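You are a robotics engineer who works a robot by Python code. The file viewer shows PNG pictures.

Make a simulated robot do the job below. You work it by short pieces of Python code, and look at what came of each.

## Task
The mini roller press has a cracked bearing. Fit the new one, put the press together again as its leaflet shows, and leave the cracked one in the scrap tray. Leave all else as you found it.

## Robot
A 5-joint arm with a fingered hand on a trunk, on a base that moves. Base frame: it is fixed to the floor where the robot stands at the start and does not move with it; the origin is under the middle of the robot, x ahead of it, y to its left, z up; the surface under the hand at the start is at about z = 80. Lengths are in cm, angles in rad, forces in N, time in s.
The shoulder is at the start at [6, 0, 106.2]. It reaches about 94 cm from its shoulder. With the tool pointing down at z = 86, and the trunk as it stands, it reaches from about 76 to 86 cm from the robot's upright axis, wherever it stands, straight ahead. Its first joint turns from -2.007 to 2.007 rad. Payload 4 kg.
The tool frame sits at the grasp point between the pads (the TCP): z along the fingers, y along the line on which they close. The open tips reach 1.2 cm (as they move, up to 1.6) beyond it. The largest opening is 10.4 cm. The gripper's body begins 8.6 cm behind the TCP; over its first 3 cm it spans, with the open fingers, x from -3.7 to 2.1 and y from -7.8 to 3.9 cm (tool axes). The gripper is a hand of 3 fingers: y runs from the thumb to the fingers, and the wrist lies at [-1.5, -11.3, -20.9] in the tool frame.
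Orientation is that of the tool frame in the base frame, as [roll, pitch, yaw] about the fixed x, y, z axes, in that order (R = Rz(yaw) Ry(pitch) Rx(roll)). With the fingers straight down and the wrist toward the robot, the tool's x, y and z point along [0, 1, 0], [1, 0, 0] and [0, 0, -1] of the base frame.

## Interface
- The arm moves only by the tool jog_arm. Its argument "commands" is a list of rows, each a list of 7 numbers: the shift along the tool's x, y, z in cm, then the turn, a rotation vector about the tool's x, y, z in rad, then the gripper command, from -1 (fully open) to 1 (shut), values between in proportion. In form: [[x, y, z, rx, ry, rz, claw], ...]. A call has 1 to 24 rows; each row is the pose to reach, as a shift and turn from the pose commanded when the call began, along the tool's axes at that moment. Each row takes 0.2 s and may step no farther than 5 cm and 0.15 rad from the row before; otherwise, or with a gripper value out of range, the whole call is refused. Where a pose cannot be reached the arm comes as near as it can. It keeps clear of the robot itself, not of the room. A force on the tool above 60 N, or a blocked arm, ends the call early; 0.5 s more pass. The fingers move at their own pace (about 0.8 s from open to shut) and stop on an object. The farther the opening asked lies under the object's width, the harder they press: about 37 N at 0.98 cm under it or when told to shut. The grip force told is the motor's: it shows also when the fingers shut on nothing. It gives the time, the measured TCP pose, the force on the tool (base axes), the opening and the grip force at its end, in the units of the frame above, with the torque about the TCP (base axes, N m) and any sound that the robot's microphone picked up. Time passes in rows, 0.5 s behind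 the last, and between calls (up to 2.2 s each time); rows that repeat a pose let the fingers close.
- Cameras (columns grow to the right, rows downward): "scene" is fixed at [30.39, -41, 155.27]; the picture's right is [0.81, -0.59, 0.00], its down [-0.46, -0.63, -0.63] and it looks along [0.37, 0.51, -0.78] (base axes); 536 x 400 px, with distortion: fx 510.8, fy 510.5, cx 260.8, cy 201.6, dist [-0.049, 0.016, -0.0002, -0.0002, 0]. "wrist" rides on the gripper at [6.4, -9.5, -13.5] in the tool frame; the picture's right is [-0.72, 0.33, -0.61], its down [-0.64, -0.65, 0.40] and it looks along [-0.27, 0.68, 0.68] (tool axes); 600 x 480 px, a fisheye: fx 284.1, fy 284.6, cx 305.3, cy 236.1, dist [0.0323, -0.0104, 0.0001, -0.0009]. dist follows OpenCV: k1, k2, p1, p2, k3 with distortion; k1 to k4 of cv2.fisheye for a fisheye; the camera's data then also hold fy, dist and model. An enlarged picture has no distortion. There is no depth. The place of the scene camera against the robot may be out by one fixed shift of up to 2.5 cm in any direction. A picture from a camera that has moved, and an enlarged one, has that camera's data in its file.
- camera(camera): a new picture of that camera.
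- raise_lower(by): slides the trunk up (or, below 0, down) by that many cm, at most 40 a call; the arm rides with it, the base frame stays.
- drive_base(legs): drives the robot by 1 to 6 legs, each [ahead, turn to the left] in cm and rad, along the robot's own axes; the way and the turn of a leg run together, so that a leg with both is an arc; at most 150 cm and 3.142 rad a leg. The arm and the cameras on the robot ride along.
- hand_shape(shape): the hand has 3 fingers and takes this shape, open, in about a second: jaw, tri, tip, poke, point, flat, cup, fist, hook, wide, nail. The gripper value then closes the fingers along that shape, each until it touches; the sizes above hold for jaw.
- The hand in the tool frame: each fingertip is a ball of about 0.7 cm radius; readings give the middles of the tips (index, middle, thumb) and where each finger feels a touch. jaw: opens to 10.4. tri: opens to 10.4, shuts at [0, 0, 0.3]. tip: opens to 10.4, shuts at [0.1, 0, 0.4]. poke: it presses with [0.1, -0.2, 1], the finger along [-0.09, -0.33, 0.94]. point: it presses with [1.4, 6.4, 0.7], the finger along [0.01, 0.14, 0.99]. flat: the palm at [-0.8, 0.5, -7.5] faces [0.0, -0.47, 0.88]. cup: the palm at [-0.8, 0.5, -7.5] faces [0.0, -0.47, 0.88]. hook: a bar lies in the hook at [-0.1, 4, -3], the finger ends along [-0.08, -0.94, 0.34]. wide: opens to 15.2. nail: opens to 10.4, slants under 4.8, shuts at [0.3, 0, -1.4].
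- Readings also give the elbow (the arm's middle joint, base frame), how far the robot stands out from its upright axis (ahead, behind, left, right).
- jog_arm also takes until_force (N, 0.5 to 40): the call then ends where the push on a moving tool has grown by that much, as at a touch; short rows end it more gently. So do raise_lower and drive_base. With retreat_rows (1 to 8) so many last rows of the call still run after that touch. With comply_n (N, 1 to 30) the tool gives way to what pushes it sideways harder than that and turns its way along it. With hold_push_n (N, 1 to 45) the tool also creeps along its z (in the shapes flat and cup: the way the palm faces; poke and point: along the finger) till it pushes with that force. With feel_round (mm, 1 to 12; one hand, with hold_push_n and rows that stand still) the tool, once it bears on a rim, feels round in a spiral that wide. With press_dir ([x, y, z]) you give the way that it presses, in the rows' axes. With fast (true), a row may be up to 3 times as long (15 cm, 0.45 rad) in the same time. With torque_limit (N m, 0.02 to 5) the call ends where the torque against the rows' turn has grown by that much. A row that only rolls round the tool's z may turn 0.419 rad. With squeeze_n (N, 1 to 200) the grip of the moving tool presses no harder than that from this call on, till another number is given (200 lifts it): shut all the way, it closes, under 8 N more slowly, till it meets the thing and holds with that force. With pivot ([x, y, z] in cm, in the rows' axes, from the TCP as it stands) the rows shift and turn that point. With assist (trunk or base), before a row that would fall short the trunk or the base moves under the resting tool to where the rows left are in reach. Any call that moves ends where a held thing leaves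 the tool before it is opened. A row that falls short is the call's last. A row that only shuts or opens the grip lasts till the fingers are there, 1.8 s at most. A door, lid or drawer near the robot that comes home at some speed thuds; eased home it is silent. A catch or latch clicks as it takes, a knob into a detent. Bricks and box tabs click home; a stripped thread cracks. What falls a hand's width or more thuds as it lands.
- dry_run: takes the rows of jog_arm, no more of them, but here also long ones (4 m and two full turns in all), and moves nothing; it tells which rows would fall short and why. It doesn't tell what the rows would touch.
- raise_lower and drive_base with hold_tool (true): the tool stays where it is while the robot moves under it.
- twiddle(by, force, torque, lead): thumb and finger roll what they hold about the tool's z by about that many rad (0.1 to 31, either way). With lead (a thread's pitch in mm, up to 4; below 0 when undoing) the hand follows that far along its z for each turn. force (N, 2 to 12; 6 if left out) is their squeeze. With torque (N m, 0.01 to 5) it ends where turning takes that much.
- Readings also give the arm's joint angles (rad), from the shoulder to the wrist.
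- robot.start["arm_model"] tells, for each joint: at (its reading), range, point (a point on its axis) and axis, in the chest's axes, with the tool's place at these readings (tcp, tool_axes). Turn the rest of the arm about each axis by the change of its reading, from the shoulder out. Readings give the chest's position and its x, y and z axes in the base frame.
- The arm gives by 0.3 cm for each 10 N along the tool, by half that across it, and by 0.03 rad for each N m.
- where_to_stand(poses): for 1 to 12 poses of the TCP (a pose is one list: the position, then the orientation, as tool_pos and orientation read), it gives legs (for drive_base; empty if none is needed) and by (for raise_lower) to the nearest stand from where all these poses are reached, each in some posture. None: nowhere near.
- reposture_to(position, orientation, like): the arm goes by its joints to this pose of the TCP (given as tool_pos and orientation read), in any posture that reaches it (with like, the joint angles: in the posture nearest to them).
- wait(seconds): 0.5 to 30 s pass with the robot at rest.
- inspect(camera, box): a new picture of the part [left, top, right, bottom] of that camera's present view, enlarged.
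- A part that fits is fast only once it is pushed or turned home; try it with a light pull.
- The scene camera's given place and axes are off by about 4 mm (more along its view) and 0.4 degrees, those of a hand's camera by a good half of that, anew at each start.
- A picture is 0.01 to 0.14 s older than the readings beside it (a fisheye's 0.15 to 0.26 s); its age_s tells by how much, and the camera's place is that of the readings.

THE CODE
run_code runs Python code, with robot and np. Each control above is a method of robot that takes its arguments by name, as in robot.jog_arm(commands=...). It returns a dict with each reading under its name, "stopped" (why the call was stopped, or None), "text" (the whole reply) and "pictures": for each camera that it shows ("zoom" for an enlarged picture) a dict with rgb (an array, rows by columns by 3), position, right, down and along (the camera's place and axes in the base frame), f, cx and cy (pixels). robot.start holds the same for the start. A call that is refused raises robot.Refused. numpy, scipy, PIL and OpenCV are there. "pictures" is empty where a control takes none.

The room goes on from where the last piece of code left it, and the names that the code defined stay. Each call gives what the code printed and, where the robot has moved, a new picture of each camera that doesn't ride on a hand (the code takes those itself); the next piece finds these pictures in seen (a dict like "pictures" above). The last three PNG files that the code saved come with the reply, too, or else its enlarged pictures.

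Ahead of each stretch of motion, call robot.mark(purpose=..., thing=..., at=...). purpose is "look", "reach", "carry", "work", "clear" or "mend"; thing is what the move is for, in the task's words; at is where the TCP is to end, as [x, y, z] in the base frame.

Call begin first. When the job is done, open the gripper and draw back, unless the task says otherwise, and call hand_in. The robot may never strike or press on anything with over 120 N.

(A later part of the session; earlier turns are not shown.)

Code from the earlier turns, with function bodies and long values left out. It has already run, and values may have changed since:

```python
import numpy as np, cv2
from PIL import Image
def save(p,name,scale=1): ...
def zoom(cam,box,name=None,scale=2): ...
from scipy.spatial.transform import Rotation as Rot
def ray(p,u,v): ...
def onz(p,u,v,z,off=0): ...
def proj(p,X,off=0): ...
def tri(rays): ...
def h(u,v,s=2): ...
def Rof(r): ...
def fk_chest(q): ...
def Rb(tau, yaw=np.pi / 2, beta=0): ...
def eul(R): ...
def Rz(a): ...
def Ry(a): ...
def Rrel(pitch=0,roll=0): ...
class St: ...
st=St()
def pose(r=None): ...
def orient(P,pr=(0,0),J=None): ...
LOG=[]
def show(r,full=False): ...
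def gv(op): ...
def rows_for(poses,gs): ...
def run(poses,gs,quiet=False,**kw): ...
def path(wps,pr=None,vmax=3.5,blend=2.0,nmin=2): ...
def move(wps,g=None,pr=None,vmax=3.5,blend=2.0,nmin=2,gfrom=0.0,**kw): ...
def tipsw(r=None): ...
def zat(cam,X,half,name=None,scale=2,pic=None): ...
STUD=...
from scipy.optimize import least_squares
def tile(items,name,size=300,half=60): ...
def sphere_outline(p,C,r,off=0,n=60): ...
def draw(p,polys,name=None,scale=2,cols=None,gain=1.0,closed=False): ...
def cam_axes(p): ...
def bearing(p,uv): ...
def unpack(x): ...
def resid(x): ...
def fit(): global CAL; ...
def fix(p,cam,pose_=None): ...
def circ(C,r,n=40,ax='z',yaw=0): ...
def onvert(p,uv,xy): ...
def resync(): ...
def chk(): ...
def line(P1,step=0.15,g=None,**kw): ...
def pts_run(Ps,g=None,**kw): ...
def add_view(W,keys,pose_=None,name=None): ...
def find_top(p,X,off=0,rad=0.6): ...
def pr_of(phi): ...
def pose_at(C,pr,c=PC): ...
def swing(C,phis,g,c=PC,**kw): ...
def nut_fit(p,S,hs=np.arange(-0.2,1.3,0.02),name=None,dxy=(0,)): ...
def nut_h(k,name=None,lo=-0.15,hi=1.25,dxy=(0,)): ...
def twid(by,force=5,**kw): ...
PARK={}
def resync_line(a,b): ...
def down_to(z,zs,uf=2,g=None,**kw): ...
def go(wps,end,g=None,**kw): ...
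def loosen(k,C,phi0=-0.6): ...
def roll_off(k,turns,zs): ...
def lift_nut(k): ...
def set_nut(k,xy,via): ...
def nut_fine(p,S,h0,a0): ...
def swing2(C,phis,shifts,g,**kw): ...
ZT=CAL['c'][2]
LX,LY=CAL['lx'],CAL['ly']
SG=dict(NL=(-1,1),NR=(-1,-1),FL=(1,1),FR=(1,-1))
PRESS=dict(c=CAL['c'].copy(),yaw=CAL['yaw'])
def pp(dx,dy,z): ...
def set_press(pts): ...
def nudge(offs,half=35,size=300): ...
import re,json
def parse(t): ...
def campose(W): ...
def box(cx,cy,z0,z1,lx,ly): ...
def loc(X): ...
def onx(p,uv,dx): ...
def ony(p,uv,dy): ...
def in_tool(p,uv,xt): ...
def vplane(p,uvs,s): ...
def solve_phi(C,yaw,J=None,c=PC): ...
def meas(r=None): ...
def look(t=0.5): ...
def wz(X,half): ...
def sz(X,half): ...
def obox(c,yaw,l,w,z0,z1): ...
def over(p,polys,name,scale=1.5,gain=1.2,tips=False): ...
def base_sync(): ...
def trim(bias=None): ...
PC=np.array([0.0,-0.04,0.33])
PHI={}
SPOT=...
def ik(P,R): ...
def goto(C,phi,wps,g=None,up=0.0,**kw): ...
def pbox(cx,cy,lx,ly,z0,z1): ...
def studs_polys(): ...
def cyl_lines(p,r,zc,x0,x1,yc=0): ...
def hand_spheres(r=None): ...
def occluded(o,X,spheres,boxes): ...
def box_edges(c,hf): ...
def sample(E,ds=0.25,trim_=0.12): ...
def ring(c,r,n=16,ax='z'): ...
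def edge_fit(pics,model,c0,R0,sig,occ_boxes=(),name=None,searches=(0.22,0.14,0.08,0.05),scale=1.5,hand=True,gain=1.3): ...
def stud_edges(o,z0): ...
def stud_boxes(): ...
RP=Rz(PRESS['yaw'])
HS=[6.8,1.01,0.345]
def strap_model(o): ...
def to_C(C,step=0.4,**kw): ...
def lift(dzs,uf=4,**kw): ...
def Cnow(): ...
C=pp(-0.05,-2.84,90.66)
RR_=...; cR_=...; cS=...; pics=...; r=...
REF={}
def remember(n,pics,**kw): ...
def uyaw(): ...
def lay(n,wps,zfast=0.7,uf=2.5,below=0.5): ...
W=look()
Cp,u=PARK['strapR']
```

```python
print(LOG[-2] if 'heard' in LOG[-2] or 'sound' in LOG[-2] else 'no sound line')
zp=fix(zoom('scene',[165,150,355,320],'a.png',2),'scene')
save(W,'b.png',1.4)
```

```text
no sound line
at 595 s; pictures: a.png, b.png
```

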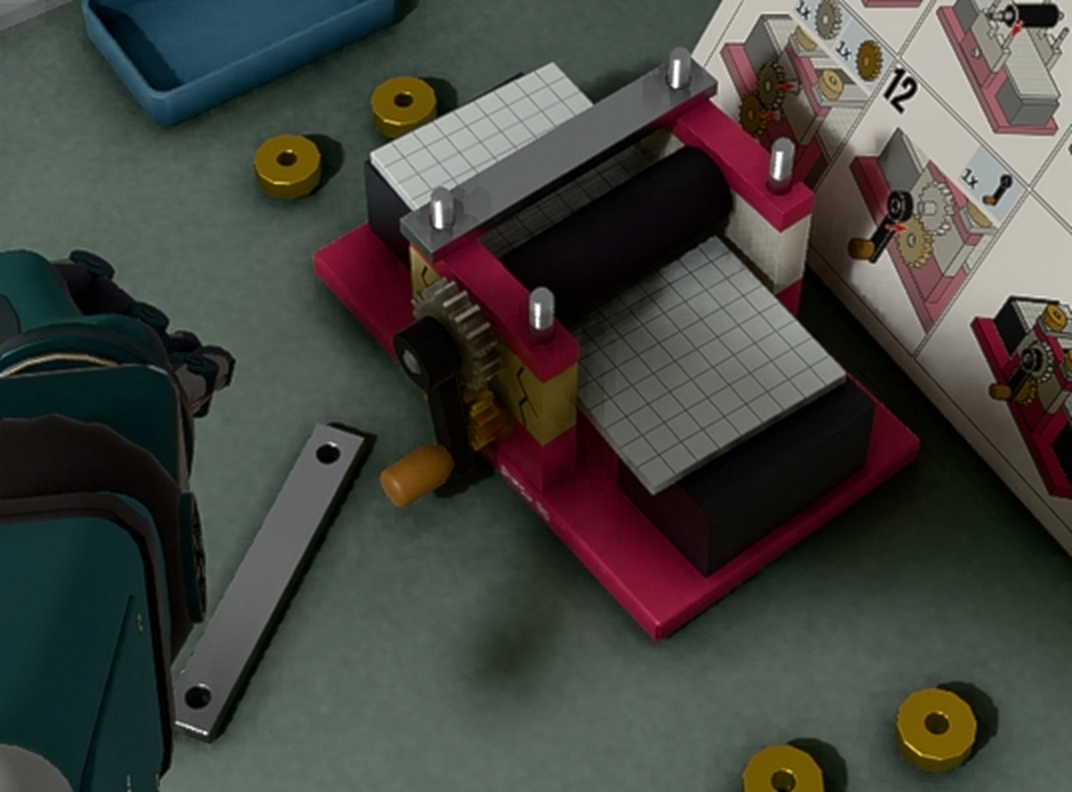

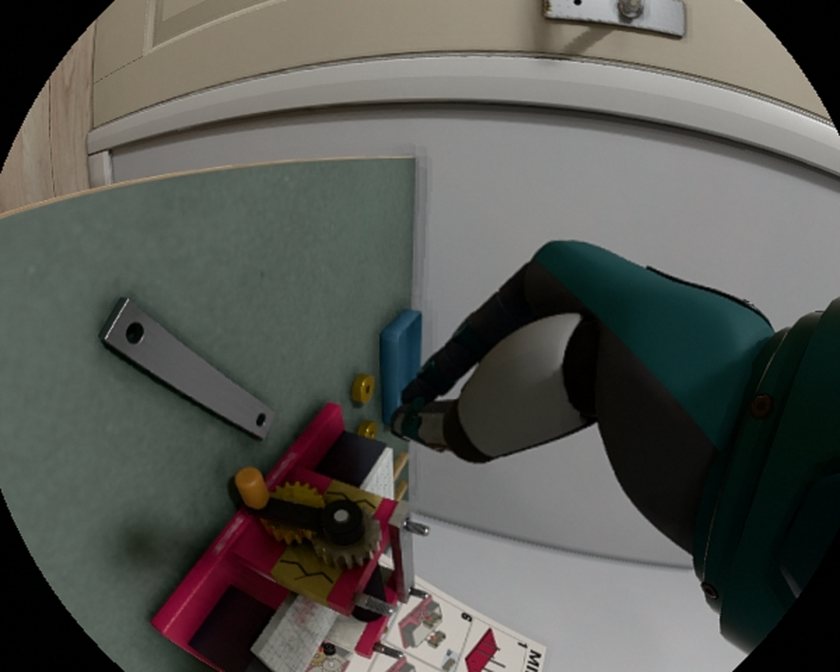

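```python
h1=onz(zp,*h(327,453),80.94); h2=onz(zp,*h(198,696),80.94); d=h1-h2
PARK['strapR']=((h1+h2)/2-[0,0,0.345],np.arctan2(d[1],d[0])+np.pi/2); print(PARK['strapR'][0],np.degrees(PARK['strapR'][1]),np.linalg.norm(d))
NUT={k:onz(zp,*h(*uv),81.35) for k,uv in dict(NL=(287,159),FL=(403,100),FR=(937,722),NR=(783,778)).items()}; print(NUT)
st.P=st.PW[0].copy(); trim()
C=pp(0,2.92,90.36)
robot.mark(purpose='reach',thing='left strap',at=list(map(float,C)))
r=goto(C,PHI['strapL'],[st.P+[2,0,4],C+[-2,0,5]],g=gv(2.7),up=1.6,blend=3)
W=look()
pics=[wz(pp(-5.6,0.5,91),70),wz(pp(5,1,90.5),50)]
cS,RS=edge_fit(pics,lambda o:(stud_edges(o,90.8),[]),PRESS['c'].copy(),RP,[0.2,0.2,0.2,0.002,0.002,0.002])
c_,R_=edge_fit(pics,strap_model,pp(0,2.92,90.38)+cS-PRESS['c'],RP,[0.05,0.05,0.05,0.01,0.004,0.01],stud_boxes(),name='b.png',scale=1.2)
```

```text
[48.123  1.086 80.595] 122.83343514286987 11.240244704552454
{'NL': array([59.524, 17.512, 81.35 ]), 'FL': array([65.418, 17.441, 81.35 ]), 'FR': array([ 63.937, -18.455,  81.35 ]), 'NR': array([ 58.135, -16.904,  81.35 ])}
clock: 597.4 | tool_pos: [64.2, 4.51, 92.3] | orientation: [-3.14, 0.708, -3.104] | contact_force: [-0.7, 0.0, -0.2] | wrist_torque: [0.0, -0.02, -0.01] | finger_gap: 2.77 | finger_force: 0.1 | fingertips: [[0.02, 2.01, 0.42], [-0.91, -0.45, -4.67], [0.0, -2.14, 0.31]] | joints allow a turn about the tool's z of: [0.0, 0.0]
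est-cmd [ 0.061 -0.028  0.079] [-0.    -0.001 -0.   ]
fit shift [-0.086  0.038  0.08 ] turn deg [ 0.003  0.003 -0.015] n 47 mad 0.006 sd [0.038 0.025 0.033] [0.11  0.114 0.09 ]
fit shift [-0.055 -0.005 -0.049] turn deg [ 0.003 -0.107 -0.004] n 150 mad 0.004 sd [0.03  0.028 0.024] [0.38  0.15  0.197]
at 598 s; pictures: scene, b.png
```

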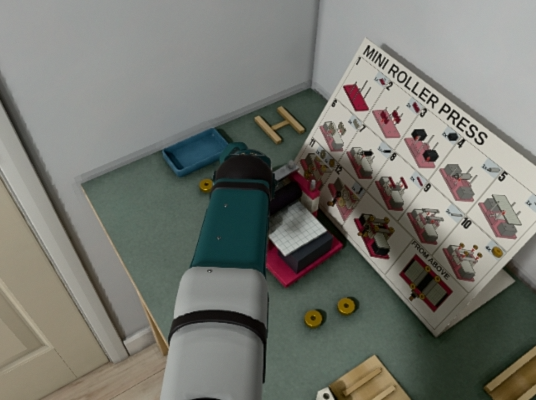

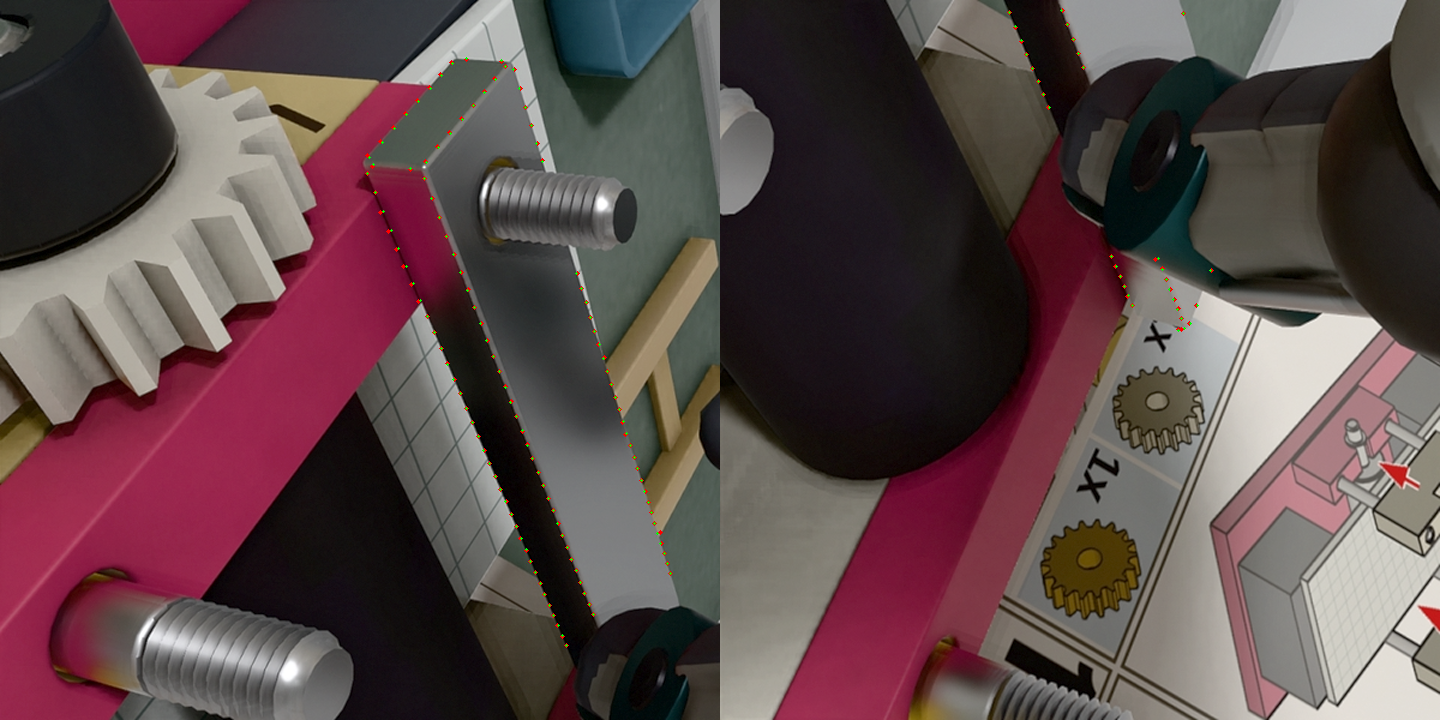

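```python
C=pp(-0.15,2.98,90.33)
r=to_C(C,until_force=2.5)
def inhand(c,R):
    """centre and axes of a held thing in the frame of the level pinch: (along, across, up)"""
    P,Rt=st.PW; u=np.arctan2(Rt[1,1],Rt[0,1]); F=Rz(u-np.pi/2); Cc=P+Rt@PC
    return F.T@(c-Cc),np.degrees(Rot.from_matrix(F.T@R).as_rotvec())
def fit_strap(name=None,dz=0.0,occ=()):
    P,Rt=st.PW; u=np.arctan2(Rt[1,1],Rt[0,1]); F=Rz(u-np.pi/2); Cc=P+Rt@PC
    pics=[wz(Cc+F@[-4.5,0,0],62),wz(Cc+F@[3,0,0],50)]
    c,R=edge_fit(pics,strap_model,Cc+F@[0,-0.1,dz],F,[0.2,0.08,0.25,0.06,0.06,0.04],occ,name=name,scale=1.2,searches=(0.3,0.2,0.12,0.07,0.05))
    print('in hand',*inhand(c,R),'clock',st.last['clock']); return c,R
if not r['stopped']:
    r=pts_run([st.P]*4,g=1.0,squeeze_n=12)
    r=lift([0.15,0.35,0.6,0.8])
    W=look(); fit_strap('a.png',occ=stud_boxes())
    W=look(5); fit_strap(occ=stud_boxes()); show(st.last)
```

```text
clock: 599.3 | tool_pos: [64.05, 4.41, 90.68] | orientation: [-3.14, 0.711, -3.104] | contact_force: [0.2, -0.3, 0.8] | wrist_torque: [-0.03, 0.02, -0.03] | finger_gap: 2.77 | finger_force: 0.0 | fingertips: [[0.02, 2.01, 0.42], [-0.91, -0.45, -4.67], [0.0, -2.14, 0.31]] | touch: [-, -, [0.3, -2.4, 1.23]] | joints allow a turn about the tool's z of: [0.0, 0.0]
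clock: 601.5 | tool_pos: [63.93, 4.56, 90.51] | orientation: [-3.14, 0.707, -3.104] | contact_force: [0.4, -1.0, 0.8] | mean force: [-0.16, 0.02, 0.36] | wrist_torque: [0.03, -0.02, -0.02] | finger_gap: 1.58 | finger_force: 12.0 | fingertips: [[0.1, 1.41, 0.43], [-0.95, -0.29, -5.74], [0.0, -1.51, 0.29]] | touch: [[0.2, 1.02, 0.42], -, [-0.05, -1.08, 0.31]] | joints allow a turn about the tool's z of: [0.0, 0.0]
clock: 602.7 | tool_pos: [64.06, 4.49, 91.26] | orientation: [-3.14, 0.707, -3.104] | contact_force: [1.2, -2.4, -2.0] | wrist_torque: [-0.01, 0.02, 0.01] | finger_gap: 1.68 | finger_force: 11.9 | fingertips: [[0.22, 1.38, 0.39], [-0.93, -0.21, -5.87], [-0.02, -1.53, 0.23]] | touch: [[0.02, 0.95, 0.36], -, [-0.03, -1.08, 0.24]] | joints allow a turn about the tool's z of: [0.0, 0.0]
est-cmd [ 0.063 -0.019 -0.05 ] [ 0.001  0.002 -0.001]
fit shift [-0.249  0.062  0.112] turn deg [-1.374  1.086  1.227] n 74 mad 0.021 sd [0.079 0.064 0.043] [0.871 0.309 0.476]
in hand [-0.249 -0.038  0.112] [-1.374  1.086  1.227] clock 603.3
est-cmd [ 0.081 -0.019 -0.022] [-0.     0.002 -0.002]
fit shift [-0.146  0.022  0.102] turn deg [-1.97   1.771 -0.428] n 90 mad 0.020 sd [0.077 0.065 0.042] [0.724 0.28  0.486]
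in hand [-0.146 -0.078  0.102] [-1.97   1.771 -0.428] clock 610.1
clock: 610.1 | tool_pos: [64.05, 4.52, 91.29] | orientation: [-3.139, 0.708, -3.104] | contact_force: [0.4, -1.6, -1.2] | mean force: [-0.05, -1.73, -2.06] | wrist_torque: [-0.01, 0.0, -0.04] | finger_gap: 1.6 | finger_force: 11.8 | fingertips: [[-0.01, 1.44, 0.37], [-0.93, -0.21, -5.87], [-0.01, -1.61, 0.34]] | touch: [[-0.04, 0.88, 0.39], -, [0.05, -1.08, 0.29]]
at 611 s; pictures: scene, a.png
```

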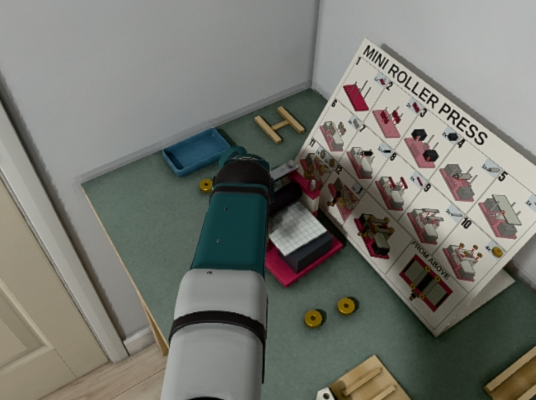

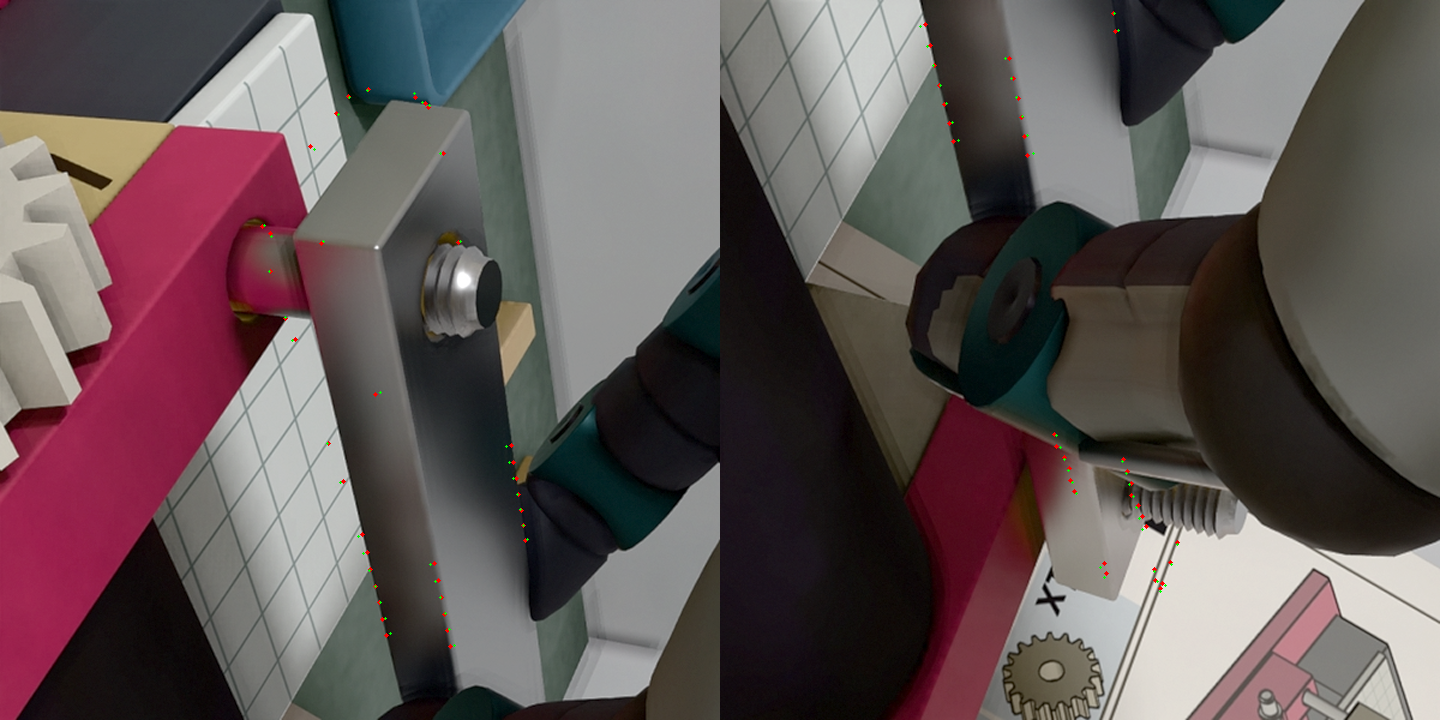

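```python
import io,contextlib
def fit_multi(pics,model,starts,sig,occ=(),name=None,**kw):
    best=None
    for c0,R0 in starts:
        buf=io.StringIO()
        with contextlib.redirect_stdout(buf): c,R=edge_fit(pics,model,c0,R0,sig,occ,**kw)
        t=buf.getvalue(); n=int(re.search(r' n (\d+)',t).group(1)); mad=float(re.search(r'mad ([\d.]+)',t).group(1)); sc=n/(0.01+mad)
        if best is None or sc>best[0]: best=(sc,c0,R0)
    return edge_fit(pics,model,best[1],best[2],sig,occ,name=name,**kw)
def pinch_frame():
    P,Rt=st.PW; u=np.arctan2(Rt[1,1],Rt[0,1]); return P+Rt@PC,Rz(u-np.pi/2)
def fit_strap(name=None,dz=0.0,occ=(),pitches=(-4,0,4),pics=None):
    Cc,F=pinch_frame()
    pics=pics or [wz(Cc+F@[-4.5,0,0],62),wz(Cc+F@[3,0,0],50)]
    c,R=fit_multi(pics,strap_model,[(Cc+F@[0,-0.06,dz],F@Ry(np.radians(a))) for a in pitches],[0.2,0.08,0.25,0.06,0.06,0.04],occ,name=name,scale=1.2,searches=(0.3,0.2,0.12,0.07,0.05))
    print('in hand',*inhand(c,R),'clock',st.last['clock']); return c,R
c_,R_=fit_strap('a.png',occ=stud_boxes(),pitches=(2,4,6,8))
```

```text
fit shift [ 0.449 -0.082  0.053] turn deg [-1.034 -1.899  2.952] n 121 mad 0.007 sd [0.09  0.059 0.029] [0.577 0.229 0.356]
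in hand [ 0.452 -0.142 -0.01 ] [-0.826  6.099  3.019] clock 610.1
at 613 s; pictures: a.png
```

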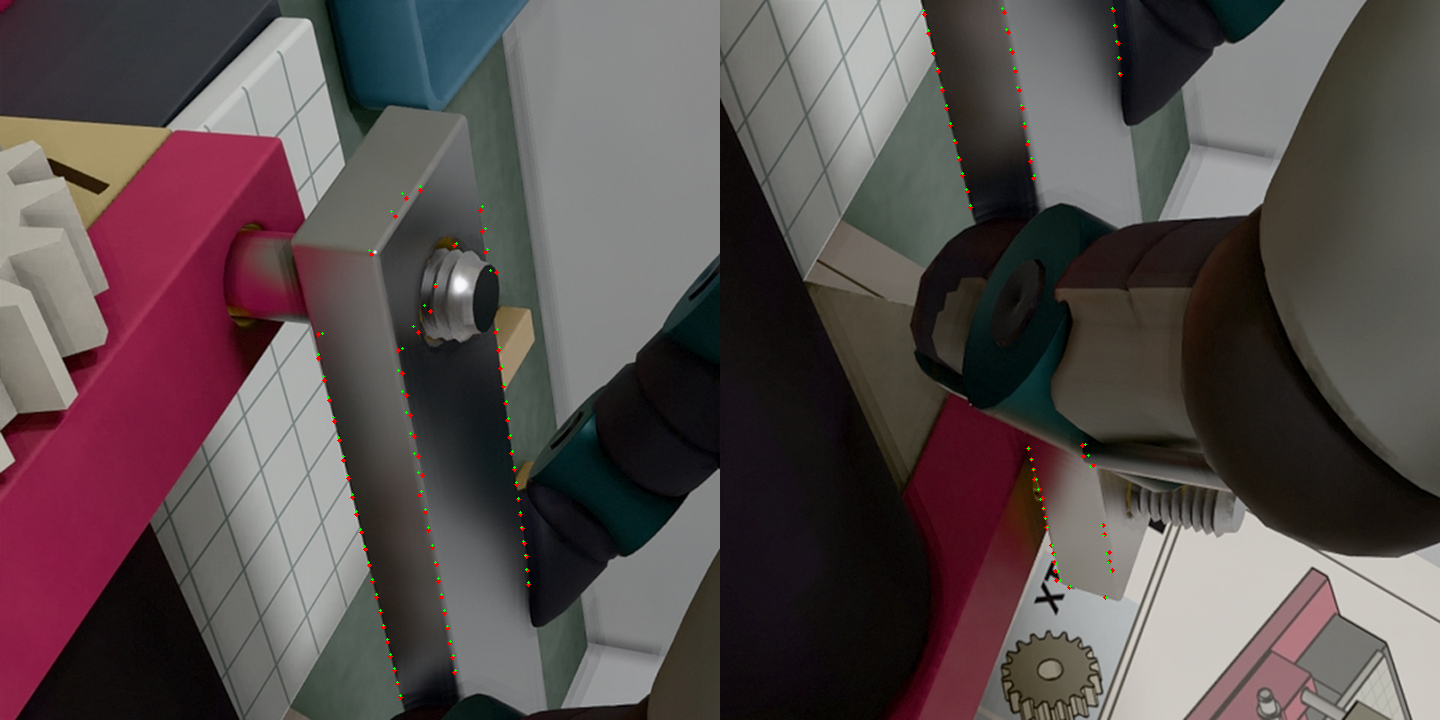

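```python
def fit_strap(name=None,dz=0.0,occ=(),pitches=(-4,-2,0,2,4),dx=0.0,pics=None):
    Cc,F=pinch_frame()
    pics=pics or [wz(Cc+F@[-4.5,0,0],62),wz(Cc+F@[3,0,0],50)]
    c,R=fit_multi(pics,strap_model,[(Cc+F@[dx,-0.06,dz],F@Ry(np.radians(a))) for a in pitches],[0.1,0.06,0.15,0.05,0.03,0.02],occ,name=name,scale=1.2,searches=(0.3,0.2,0.12,0.07,0.05))
    print('in hand',*inhand(c,R),'clock',st.last['clock']); return c,R
P=st.P+[0.03,-0.09,0]
robot.mark(purpose='carry',thing='left strap',at=[61,-17.7,82])
r=pts_run([P+[0,0,dz] for dz in (0.05,0.25,0.5,0.8,1.1,1.4,1.7,2.1)],until_force=4)
if r['stopped']: resync_line(P,P+[0,0,1])
W=look(); c_,R_=fit_strap('a.png',occ=stud_boxes(),pitches=(0,2,4,6,8))
```

```text
clock: 615.1 | tool_pos: [64.13, 4.5, 93.49] | orientation: [-3.139, 0.708, -3.104] | contact_force: [0.7, -1.0, -1.5] | wrist_torque: [0.0, -0.03, -0.01] | finger_gap: 1.59 | finger_force: 12.5 | fingertips: [[-0.01, 1.44, 0.37], [-0.93, -0.21, -5.87], [-0.01, -1.61, 0.34]] | touch: [[-0.03, 0.93, 0.45], -, [-0.04, -1.14, 0.34]] | joints allow a turn about the tool's z of: [0.0, 0.0]
est-cmd [0.084 0.01  0.014] [-0.001  0.001 -0.001]
fit shift [-0.097 -0.006  0.032] turn deg [-0.82   0.221  0.44 ] n 146 mad 0.014 sd [0.054 0.043 0.027] [0.536 0.17  0.284]
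in hand [-0.096 -0.066  0.035] [-0.812  2.221  0.454] clock 615.6
at 616 s; pictures: scene, a.png
```

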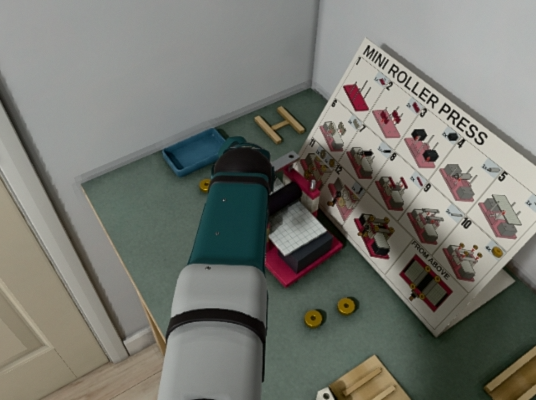

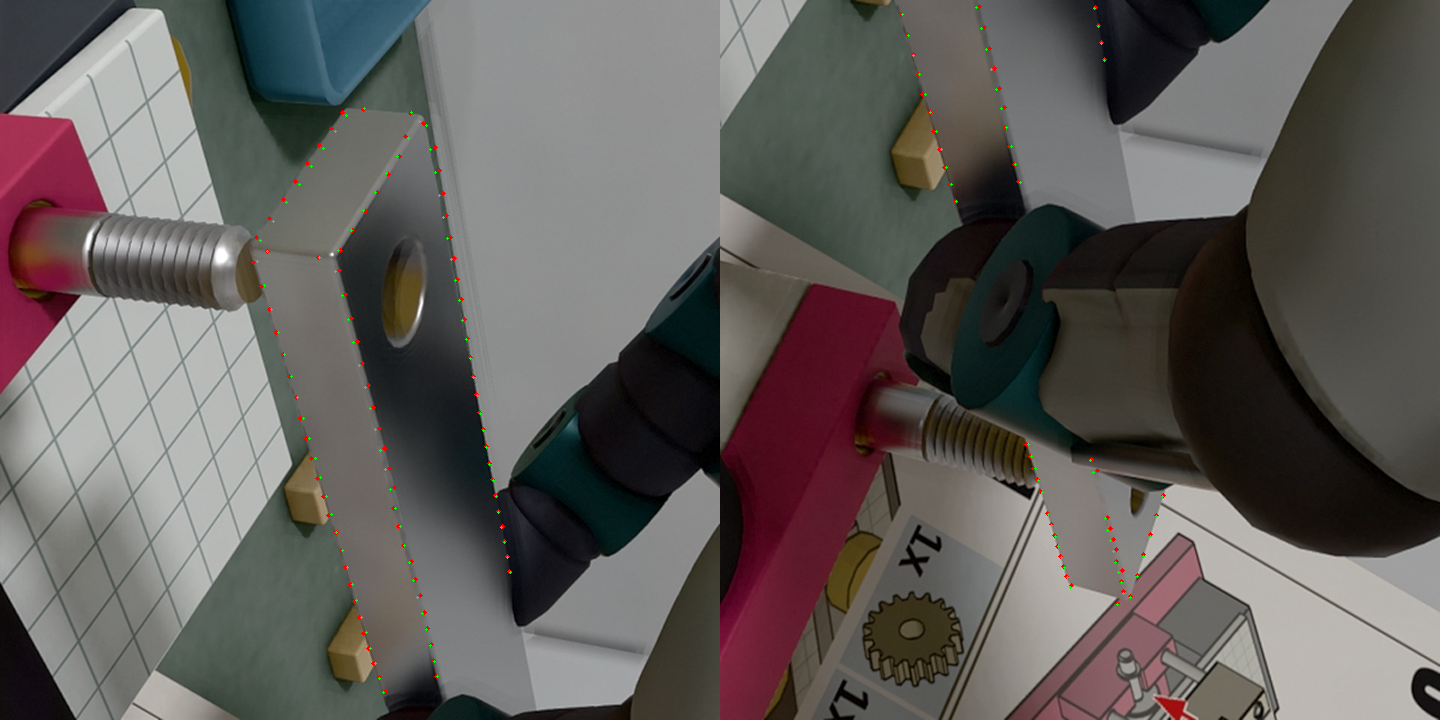

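```python
SPOT['strapL']=np.r_[(NUT['FR'][:2]+NUT['NR'][:2])/2,81.7]
ok=lay('strapL',[st.P+[0,-0.5,2.0],[62.5,-11,94.5]],uf=2.5)
W=look(); c_,R_=fit_strap('a.png')
```

```text
clock: 620.3 | tool_pos: [60.93, -17.48, 82.02] | orientation: [-3.141, 0.709, 3.003] | contact_force: [-0.3, -0.3, 1.0] | wrist_torque: [0.04, 0.0, -0.05] | finger_gap: 1.51 | finger_force: 11.8 | fingertips: [[-0.01, 1.44, 0.37], [-0.93, -0.21, -5.87], [-0.01, -1.52, 0.29]] | touch: [[-0.04, 1.08, 0.31], -, [0.02, -1.03, 0.25]] | joints allow a turn about the tool's z of: [0.0, 0.0] | stopped in row 5: the force on the tool changed by as much as was asked; the commanded pose now lies on the row's line, as far along as the tool got
strapL [ 61.036 -17.68   81.88 ] 81.97687853790406
est-cmd [0.118 0.074 0.026] [-0.001  0.001 -0.001]
fit shift [-0.152  0.022  0.064] turn deg [-0.859 -1.65  -0.688] n 144 mad 0.010 sd [0.052 0.044 0.027] [0.544 0.184 0.293]
in hand [-0.15  -0.038  0.07 ] [-0.871  0.35  -0.673] clock 620.8
at 621 s; pictures: scene, a.png
```

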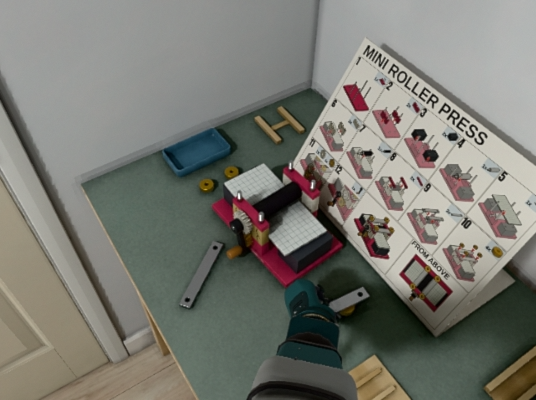

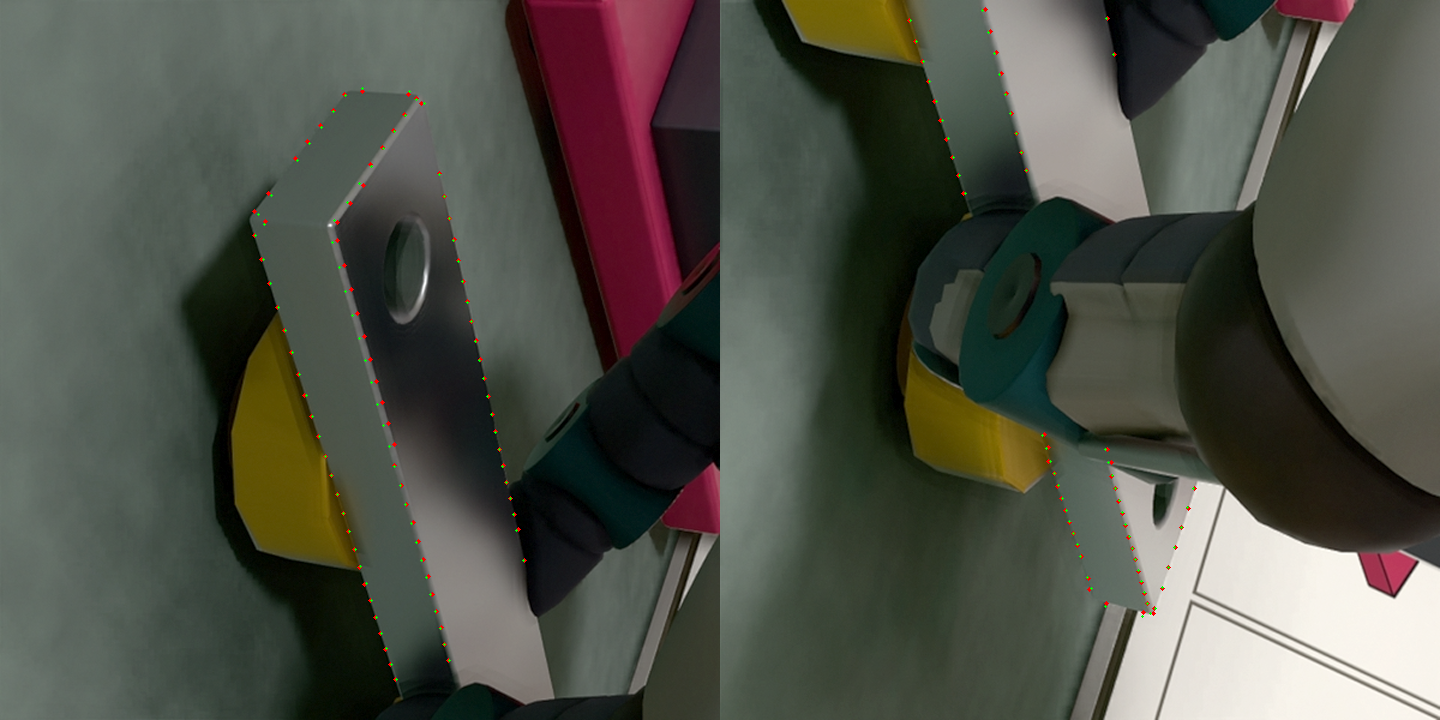

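```python
PARK['strapL']=(c_.copy(),np.arctan2(R_[1,0],R_[0,0])+np.pi/2); CMD={'strapL':Cnow()}
robot.mark(purpose='clear',thing='left strap',at=list(map(float,st.P+[0,0,5])))
r=pts_run([st.P]*2,g=gv(3.2),quiet=True)
C=pp(-LX/2-0.1,0.03,89.5)
robot.mark(purpose='reach',thing='near cap',at=list(map(float,C)))
r=goto(C,PHI['capN'],[st.P+[0,0,6],[59.5,-11,95.5],C+[0,0,6]],g=gv(9.1),up=2.2,blend=3,gfrom=0.25)
W=look()
HC=[0.78,4.0,0.62]; HB=[0.78,4.0,1.915]
def cap_model(o): return box_edges([0,0,0],HC),[([0,0,0],HC)]
def press_fit(z0,occ=(),name=None,pics=None):
    pics=pics or [wz(pp(-5.6,0,90.5),80),wz(pp(5.6,0,90.5),45)]
    cS,RS=edge_fit(pics,lambda o:(stud_edges(o,z0),[]),PRESS['c'].copy(),RP,[0.2,0.2,0.2,0.002,0.002,0.002],occ,name=name,scale=1.2)
    d=cS-PRESS['c']; e=st.PW[0]-st.P; print('press offset in command frame',RP.T@(d-e)); return d,pics
d,pics=press_fit(90.1)
gearbox=[(pp(-7.3,0,88.2),RP,np.array([0.55,2.3,2.3]))]
c_,R_=edge_fit(pics,cap_model,pp(-LX/2,0,89.42)+d,RP,[0.06,0.06,0.06,0.004,0.004,0.01],stud_boxes()+gearbox,name='b.png',scale=1.2)
```

```text
clock: 625.1 | tool_pos: [58.61, 1.39, 91.96] | orientation: [-3.14, 0.664, -3.103] | contact_force: [0.1, -1.3, 1.4] | wrist_torque: [-0.01, 0.0, -0.04] | finger_gap: 9.03 | finger_force: 0.1 | fingertips: [[-0.07, 5.22, 0.43], [-0.93, -0.42, -4.73], [0.03, -5.5, 0.3]] | joints allow a turn about the tool's z of: [0.0, 0.0]
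est-cmd [0.085 0.024 0.086] [-0.001 -0.001  0.   ]
fit shift [-0.044  0.034  0.084] turn deg [ 0.017  0.034 -0.036] n 66 mad 0.012 sd [0.043 0.023 0.026] [0.111 0.103 0.084]
press offset in command frame [-0.13   0.014 -0.003]
fit shift [-0.024 -0.017 -0.12 ] turn deg [ 0.009  0.027 -0.136] n 77 mad 0.010 sd [0.038 0.024 0.025] [0.182 0.222 0.31 ]
at 626 s; pictures: scene, b.png
```

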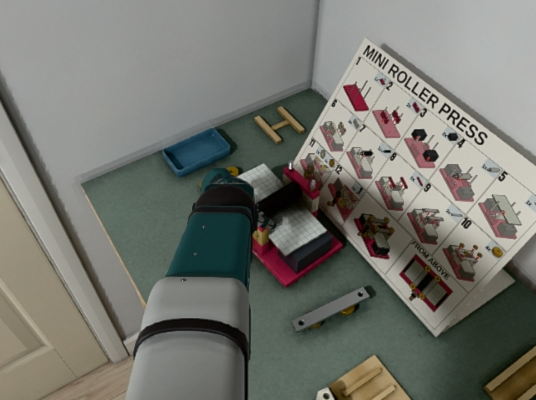

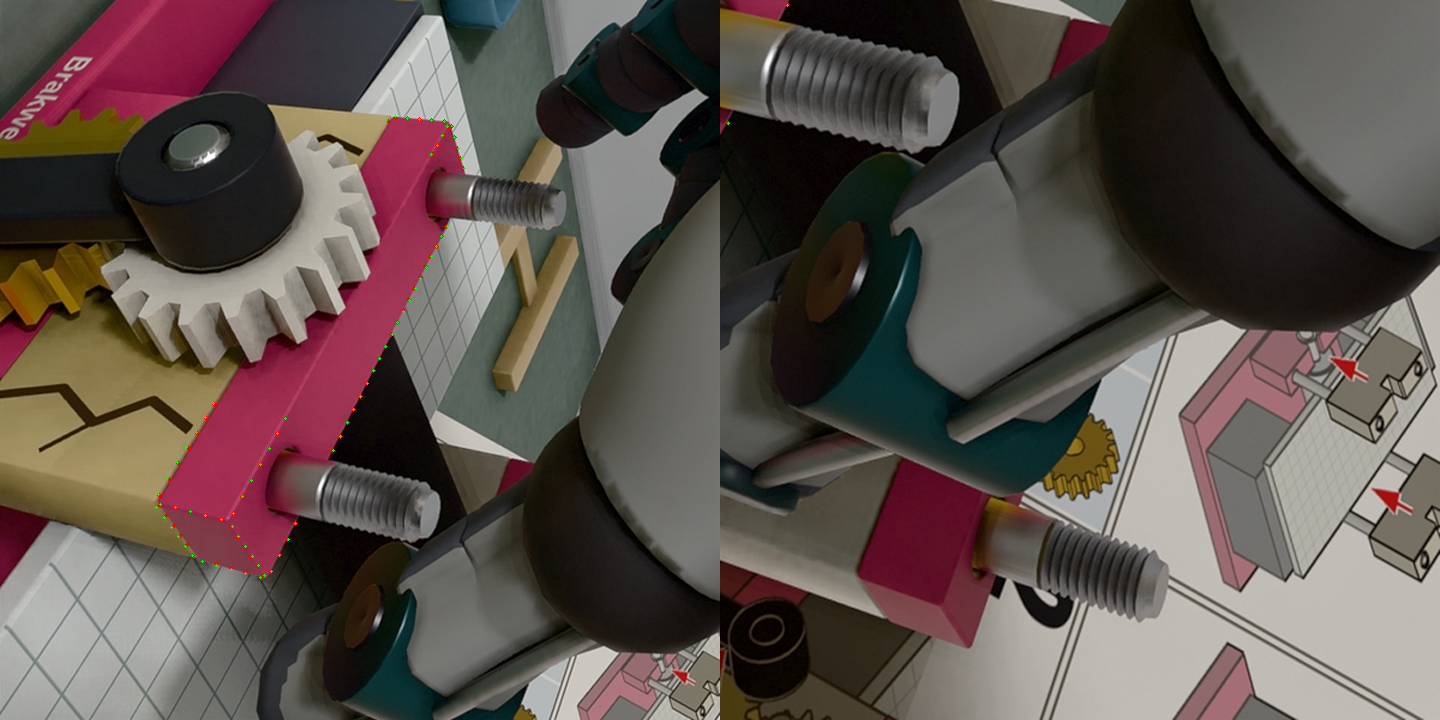

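```python
def fit_bar(model,dz,name=None,occ=(),tilts=(-5,0,5),half=88,sig=(0.1,0.1,0.12,0.02,0.06,0.02)):
    Cc,F=pinch_frame(); pics=[wz(Cc+[0,0,dz],half)]
    c,R=fit_multi(pics,model,[(Cc+F@Ry(np.radians(a))@[0,-0.03,dz],F@Ry(np.radians(a))) for a in tilts],sig,occ,name=name,scale=1.5,searches=(0.25,0.18,0.12,0.07,0.05))
    print('in hand',*inhand(c,R),'clock',st.last['clock']); return c,R
C=pp(-LX/2-0.15,0.05,89.47)
r=to_C(C,until_force=2.5)
if not r['stopped']:
    r=pts_run([st.P]*4,g=gv(6.0),squeeze_n=8)
    SPOT['capN']=np.array([49.5,12.5,81.05]); SPOT['capF']=np.array([44,13.5,81.05])
    robot.mark(purpose='carry',thing='near cap',at=list(map(float,SPOT['capN'])))
    r=lift([0.15,0.4,0.8,1.3,1.8,2.3,2.8,3.3,3.8,4.2])
    W=look(); c_,R_=fit_bar(cap_model,-0.17,'a.png',stud_boxes())
```

```text
clock: 627.1 | tool_pos: [58.53, 1.39, 89.79] | orientation: [-3.14, 0.664, -3.103] | contact_force: [0.2, -0.7, 0.3] | wrist_torque: [-0.03, 0.01, 0.0] | finger_gap: 9.03 | finger_force: 0.1 | fingertips: [[-0.07, 5.22, 0.43], [-0.93, -0.42, -4.73], [0.03, -5.5, 0.3]] | joints allow a turn about the tool's z of: [0.0, 0.0]
clock: 628.8 | tool_pos: [58.53, 1.36, 89.8] | orientation: [-3.14, 0.664, -3.103] | contact_force: [-0.1, -2.0, 0.6] | mean force: [0.17, -0.42, 0.1] | wrist_torque: [0.03, -0.03, -0.04] | finger_gap: 7.86 | finger_force: 8.3 | fingertips: [[-0.02, 4.45, 0.5], [-0.79, -0.41, -5.62], [-0.04, -4.47, 0.22]] | touch: [[0.05, 3.91, 0.4], -, [-0.01, -4.04, 0.23]] | joints allow a turn about the tool's z of: [0.0, 0.0]
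clock: 631.3 | tool_pos: [58.55, 1.48, 93.97] | orientation: [-3.14, 0.664, -3.101] | contact_force: [-0.2, 0.1, -0.8] | wrist_torque: [0.0, 0.01, 0.01] | finger_gap: 7.81 | finger_force: 7.6 | fingertips: [[-0.02, 4.45, 0.5], [-0.77, -0.25, -5.88], [-0.04, -4.47, 0.22]] | touch: [[0.04, 4.07, 0.29], -, [0.02, -3.99, 0.34]] | joints allow a turn about the tool's z of: [0.0, 0.0]
est-cmd [0.083 0.026 0.063] [-0.002 -0.001  0.001]
fit shift [ 0.02   0.108 -0.001] turn deg [-0.279  2.073  0.081] n 83 mad 0.016 sd [0.069 0.053 0.037] [0.403 0.768 0.665]
in hand [ 0.02   0.078 -0.171] [-0.279  2.073  0.081] clock 631.8
at 632 s; pictures: scene, a.png
```

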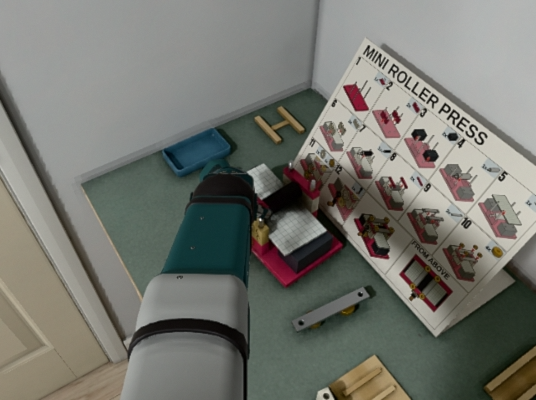

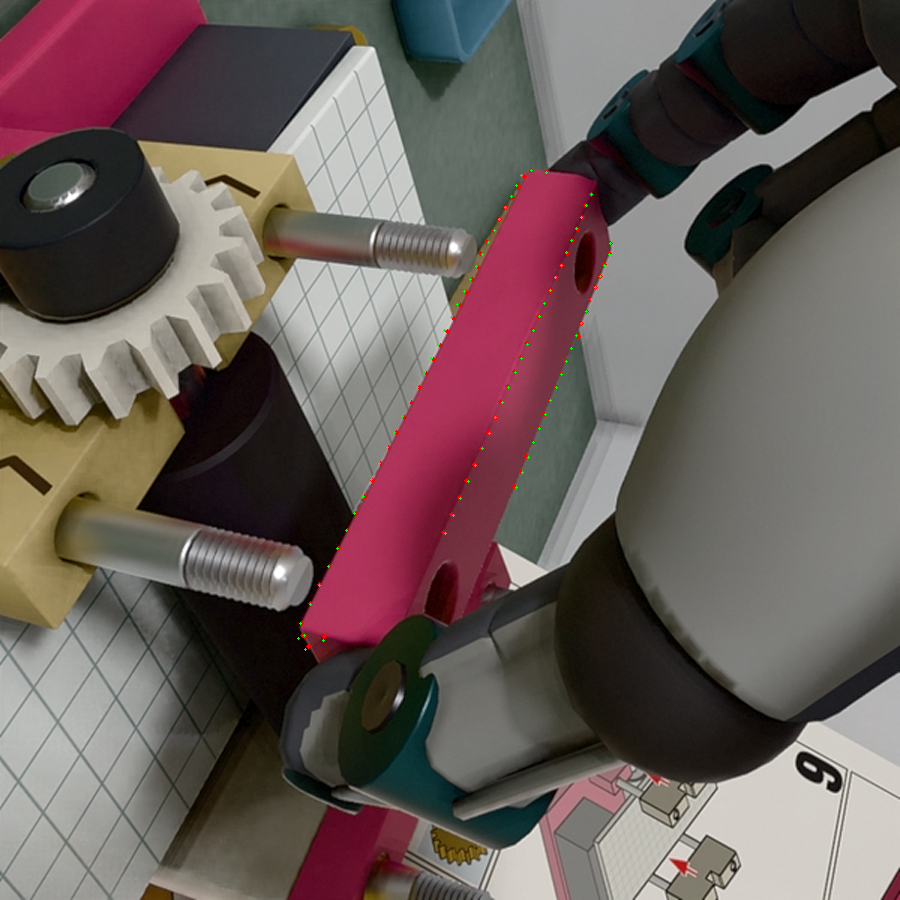

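```python
remember('capN',None,c=c_,Rr=R_)
ok=lay('capN',[st.P+[-0.8,0.6,1.4],[51.5,10.5,94]],uf=2.5)
if ok:
    W=look(); c_,R_=fit_bar(cap_model,-0.17); CMD['capN']=Cnow()
    robot.mark(purpose='clear',thing='near cap',at=list(map(float,st.P+[0,0,5])))
    r=pts_run([st.P]*2,g=gv(9.2),quiet=True)
    C=pp(LX/2-0.13,0.05,89.47)
    robot.mark(purpose='reach',thing='far cap',at=list(map(float,C)))
    r=goto(C,PHI['capF'],[st.P+[0,0,7],[55,9,96],C+[-1.5,0.3,6.5]],up=2.2,blend=3)
    W=look(); d,pics=press_fit(90.1,pics=[wz(pp(-5.6,0,90.5),75),wz(pp(5.6,0,90.5),75)])
    c_,R_=edge_fit(pics,cap_model,pp(LX/2,0,89.35)+d,RP,[0.06,0.06,0.06,0.004,0.004,0.01],stud_boxes(),name='b.png',scale=1.2)
```

```text
clock: 636.7 | tool_pos: [49.36, 12.54, 81.13] | orientation: [3.138, 0.665, -2.934] | contact_force: [-0.9, -0.1, -0.1] | wrist_torque: [0.01, 0.03, 0.03] | finger_gap: 7.75 | finger_force: 8.2 | fingertips: [[0.08, 4.5, 0.37], [-0.77, -0.25, -5.88], [-0.11, -4.44, 0.34]] | touch: [[0.0, 4.09, 0.4], -, [-0.15, -3.9, 0.33]] | joints allow a turn about the tool's z of: [0.0, 0.0] | stopped in row 9: the force on the tool changed by as much as was asked; the commanded pose now lies on the row's line, as far along as the tool got
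capN [49.5   12.5   80.894] 102.07861203437906
est-cmd [0.11  0.076 0.009] [ 0.003 -0.001 -0.002]
fit shift [0.051 0.128 0.013] turn deg [-0.388  1.096  0.01 ] n 84 mad 0.017 sd [0.072 0.05  0.038] [0.417 0.776 0.723]
in hand [ 0.051  0.098 -0.157] [-0.388  1.096  0.01 ] clock 637.2
clock: 641.7 | tool_pos: [69.85, 1.82, 91.84] | orientation: [3.137, 0.844, -3.107] | contact_force: [-0.3, 0.6, 0.4] | wrist_torque: [0.0, -0.03, 0.0] | finger_gap: 9.33 | finger_force: 0.0 | fingertips: [[-0.03, 5.24, 0.44], [-0.78, -0.34, -4.8], [-0.03, -5.36, 0.25]] | joints allow a turn about the tool's z of: [0.0, 0.0]
est-cmd [ 0.205 -0.003  0.053] [ 0.003 -0.    -0.001]
fit shift [-0.028  0.036  0.091] turn deg [0.008 0.012 0.011] n 74 mad 0.011 sd [0.018 0.024 0.02 ] [0.109 0.098 0.087]
press offset in command frame [-0.233  0.046  0.038]
fit shift [ 0.009 -0.001 -0.088] turn deg [ 0.015  0.025 -0.116] n 102 mad 0.015 sd [0.041 0.025 0.019] [0.163 0.219 0.349]
at 642 s; pictures: scene, b.png
```

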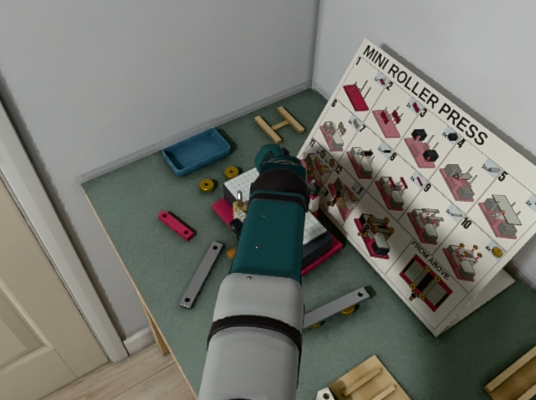

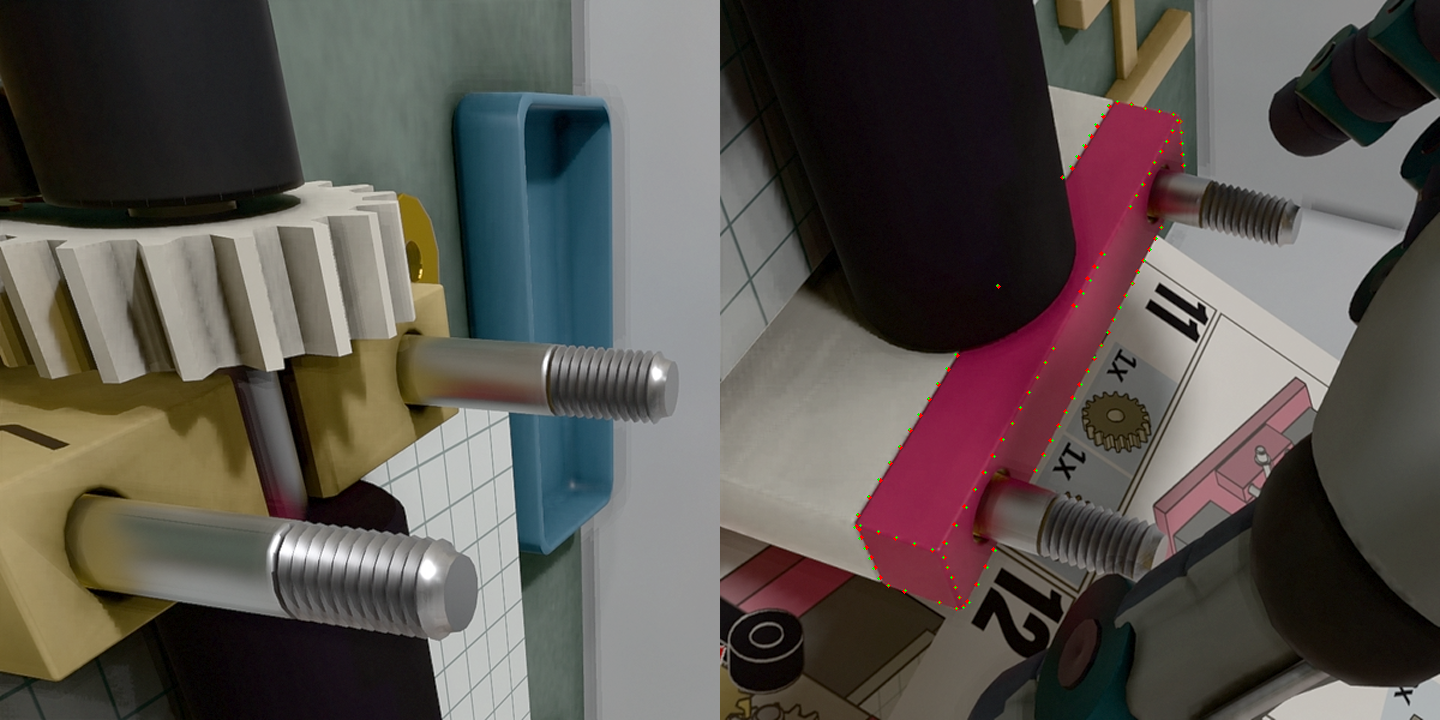

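```python
C=pp(LX/2-0.2,0.07,89.47)
r=to_C(C,until_force=2.5)
if not r['stopped']:
    r=pts_run([st.P]*4,g=gv(6.0),squeeze_n=8)
    robot.mark(purpose='carry',thing='far cap',at=list(map(float,SPOT['capF'])))
    r=lift([0.15,0.4,0.8,1.3,1.8,2.3,2.8,3.3,3.8,4.2])
    if not r['stopped']:
        W=look(); c_,R_=fit_bar(cap_model,-0.17,None,stud_boxes()); remember('capF',None,c=c_,Rr=R_)
        ok=lay('capF',[st.P+[-0.8,0.3,1.6],[47,12,95]],uf=2.5)
        W=look(); c_,R_=fit_bar(cap_model,-0.17,'a.png'); CMD['capF']=Cnow()
zp=sz(pp(0,0,87),62); save(zp,'b.png',2)
```

```text
clock: 643.9 | tool_pos: [69.79, 1.89, 89.57] | orientation: [3.137, 0.843, -3.107] | contact_force: [0.2, 0.0, -0.8] | wrist_torque: [0.03, -0.02, 0.0] | finger_gap: 9.33 | finger_force: 0.0 | fingertips: [[-0.03, 5.24, 0.44], [-0.78, -0.34, -4.8], [-0.03, -5.36, 0.25]] | joints allow a turn about the tool's z of: [0.0, 0.0]
clock: 645.4 | tool_pos: [69.81, 1.87, 89.57] | orientation: [3.141, 0.844, -3.105] | contact_force: [-0.4, -1.4, -0.6] | mean force: [-0.05, -0.35, -0.09] | wrist_torque: [0.01, 0.0, 0.0] | finger_gap: 7.84 | finger_force: 8.0 | fingertips: [[0.01, 4.46, 0.45], [-0.79, -0.36, -5.55], [-0.01, -4.6, 0.29]] | touch: [[0.01, 3.87, 0.43], -, [0.0, -4.11, 0.38]] | joints allow a turn about the tool's z of: [0.0, 0.0]
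clock: 648.0 | tool_pos: [69.58, 1.89, 93.82] | orientation: [3.139, 0.844, -3.107] | contact_force: [0.7, -0.2, -0.8] | wrist_torque: [-0.01, 0.02, -0.02] | finger_gap: 7.84 | finger_force: 8.0 | fingertips: [[0.01, 4.46, 0.45], [-0.8, -0.25, -5.79], [-0.01, -4.6, 0.29]] | touch: [[-0.04, 4.04, 0.45], -, [-0.09, -4.04, 0.37]] | joints allow a turn about the tool's z of: [0.0, 0.0]
est-cmd [0.043 0.081 0.043] [ 0.003  0.    -0.002]
fit shift [0.017 0.075 0.095] turn deg [ 0.443 -2.602  0.077] n 81 mad 0.011 sd [0.077 0.057 0.018] [0.29  0.768 0.784]
in hand [ 0.011  0.045 -0.076] [0.446 2.398 0.057] clock 648.5
clock: 654.8 | tool_pos: [43.73, 13.43, 80.96] | orientation: [3.141, 0.84, -2.76] | contact_force: [1.1, -0.3, 0.6] | wrist_torque: [0.08, 0.0, 0.03] | finger_gap: 7.72 | finger_force: 8.2 | fingertips: [[0.01, 4.46, 0.45], [-0.75, -0.28, -5.92], [-0.02, -4.63, 0.32]] | touch: [[0.14, 4.01, 0.62], -, [0.01, -4.06, 0.23]] | joints allow a turn about the tool's z of: [0.0, 0.0] | stopped in row 9: the force on the tool changed by as much as was asked; the commanded pose now lies on the row's line, as far along as the tool got
capF [44.    13.5   80.755] 111.87724592026717
est-cmd [0.033 0.041 0.041] [-0.003  0.002  0.   ]
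fit shift [0.043 0.067 0.1  ] turn deg [-0.3   -3.252  0.068] n 82 mad 0.013 sd [0.075 0.053 0.018] [0.277 0.774 0.716]
in hand [ 0.037  0.037 -0.074] [-0.297  1.748  0.081] clock 655.4
at 655 s; pictures: scene, a.png, b.png
```

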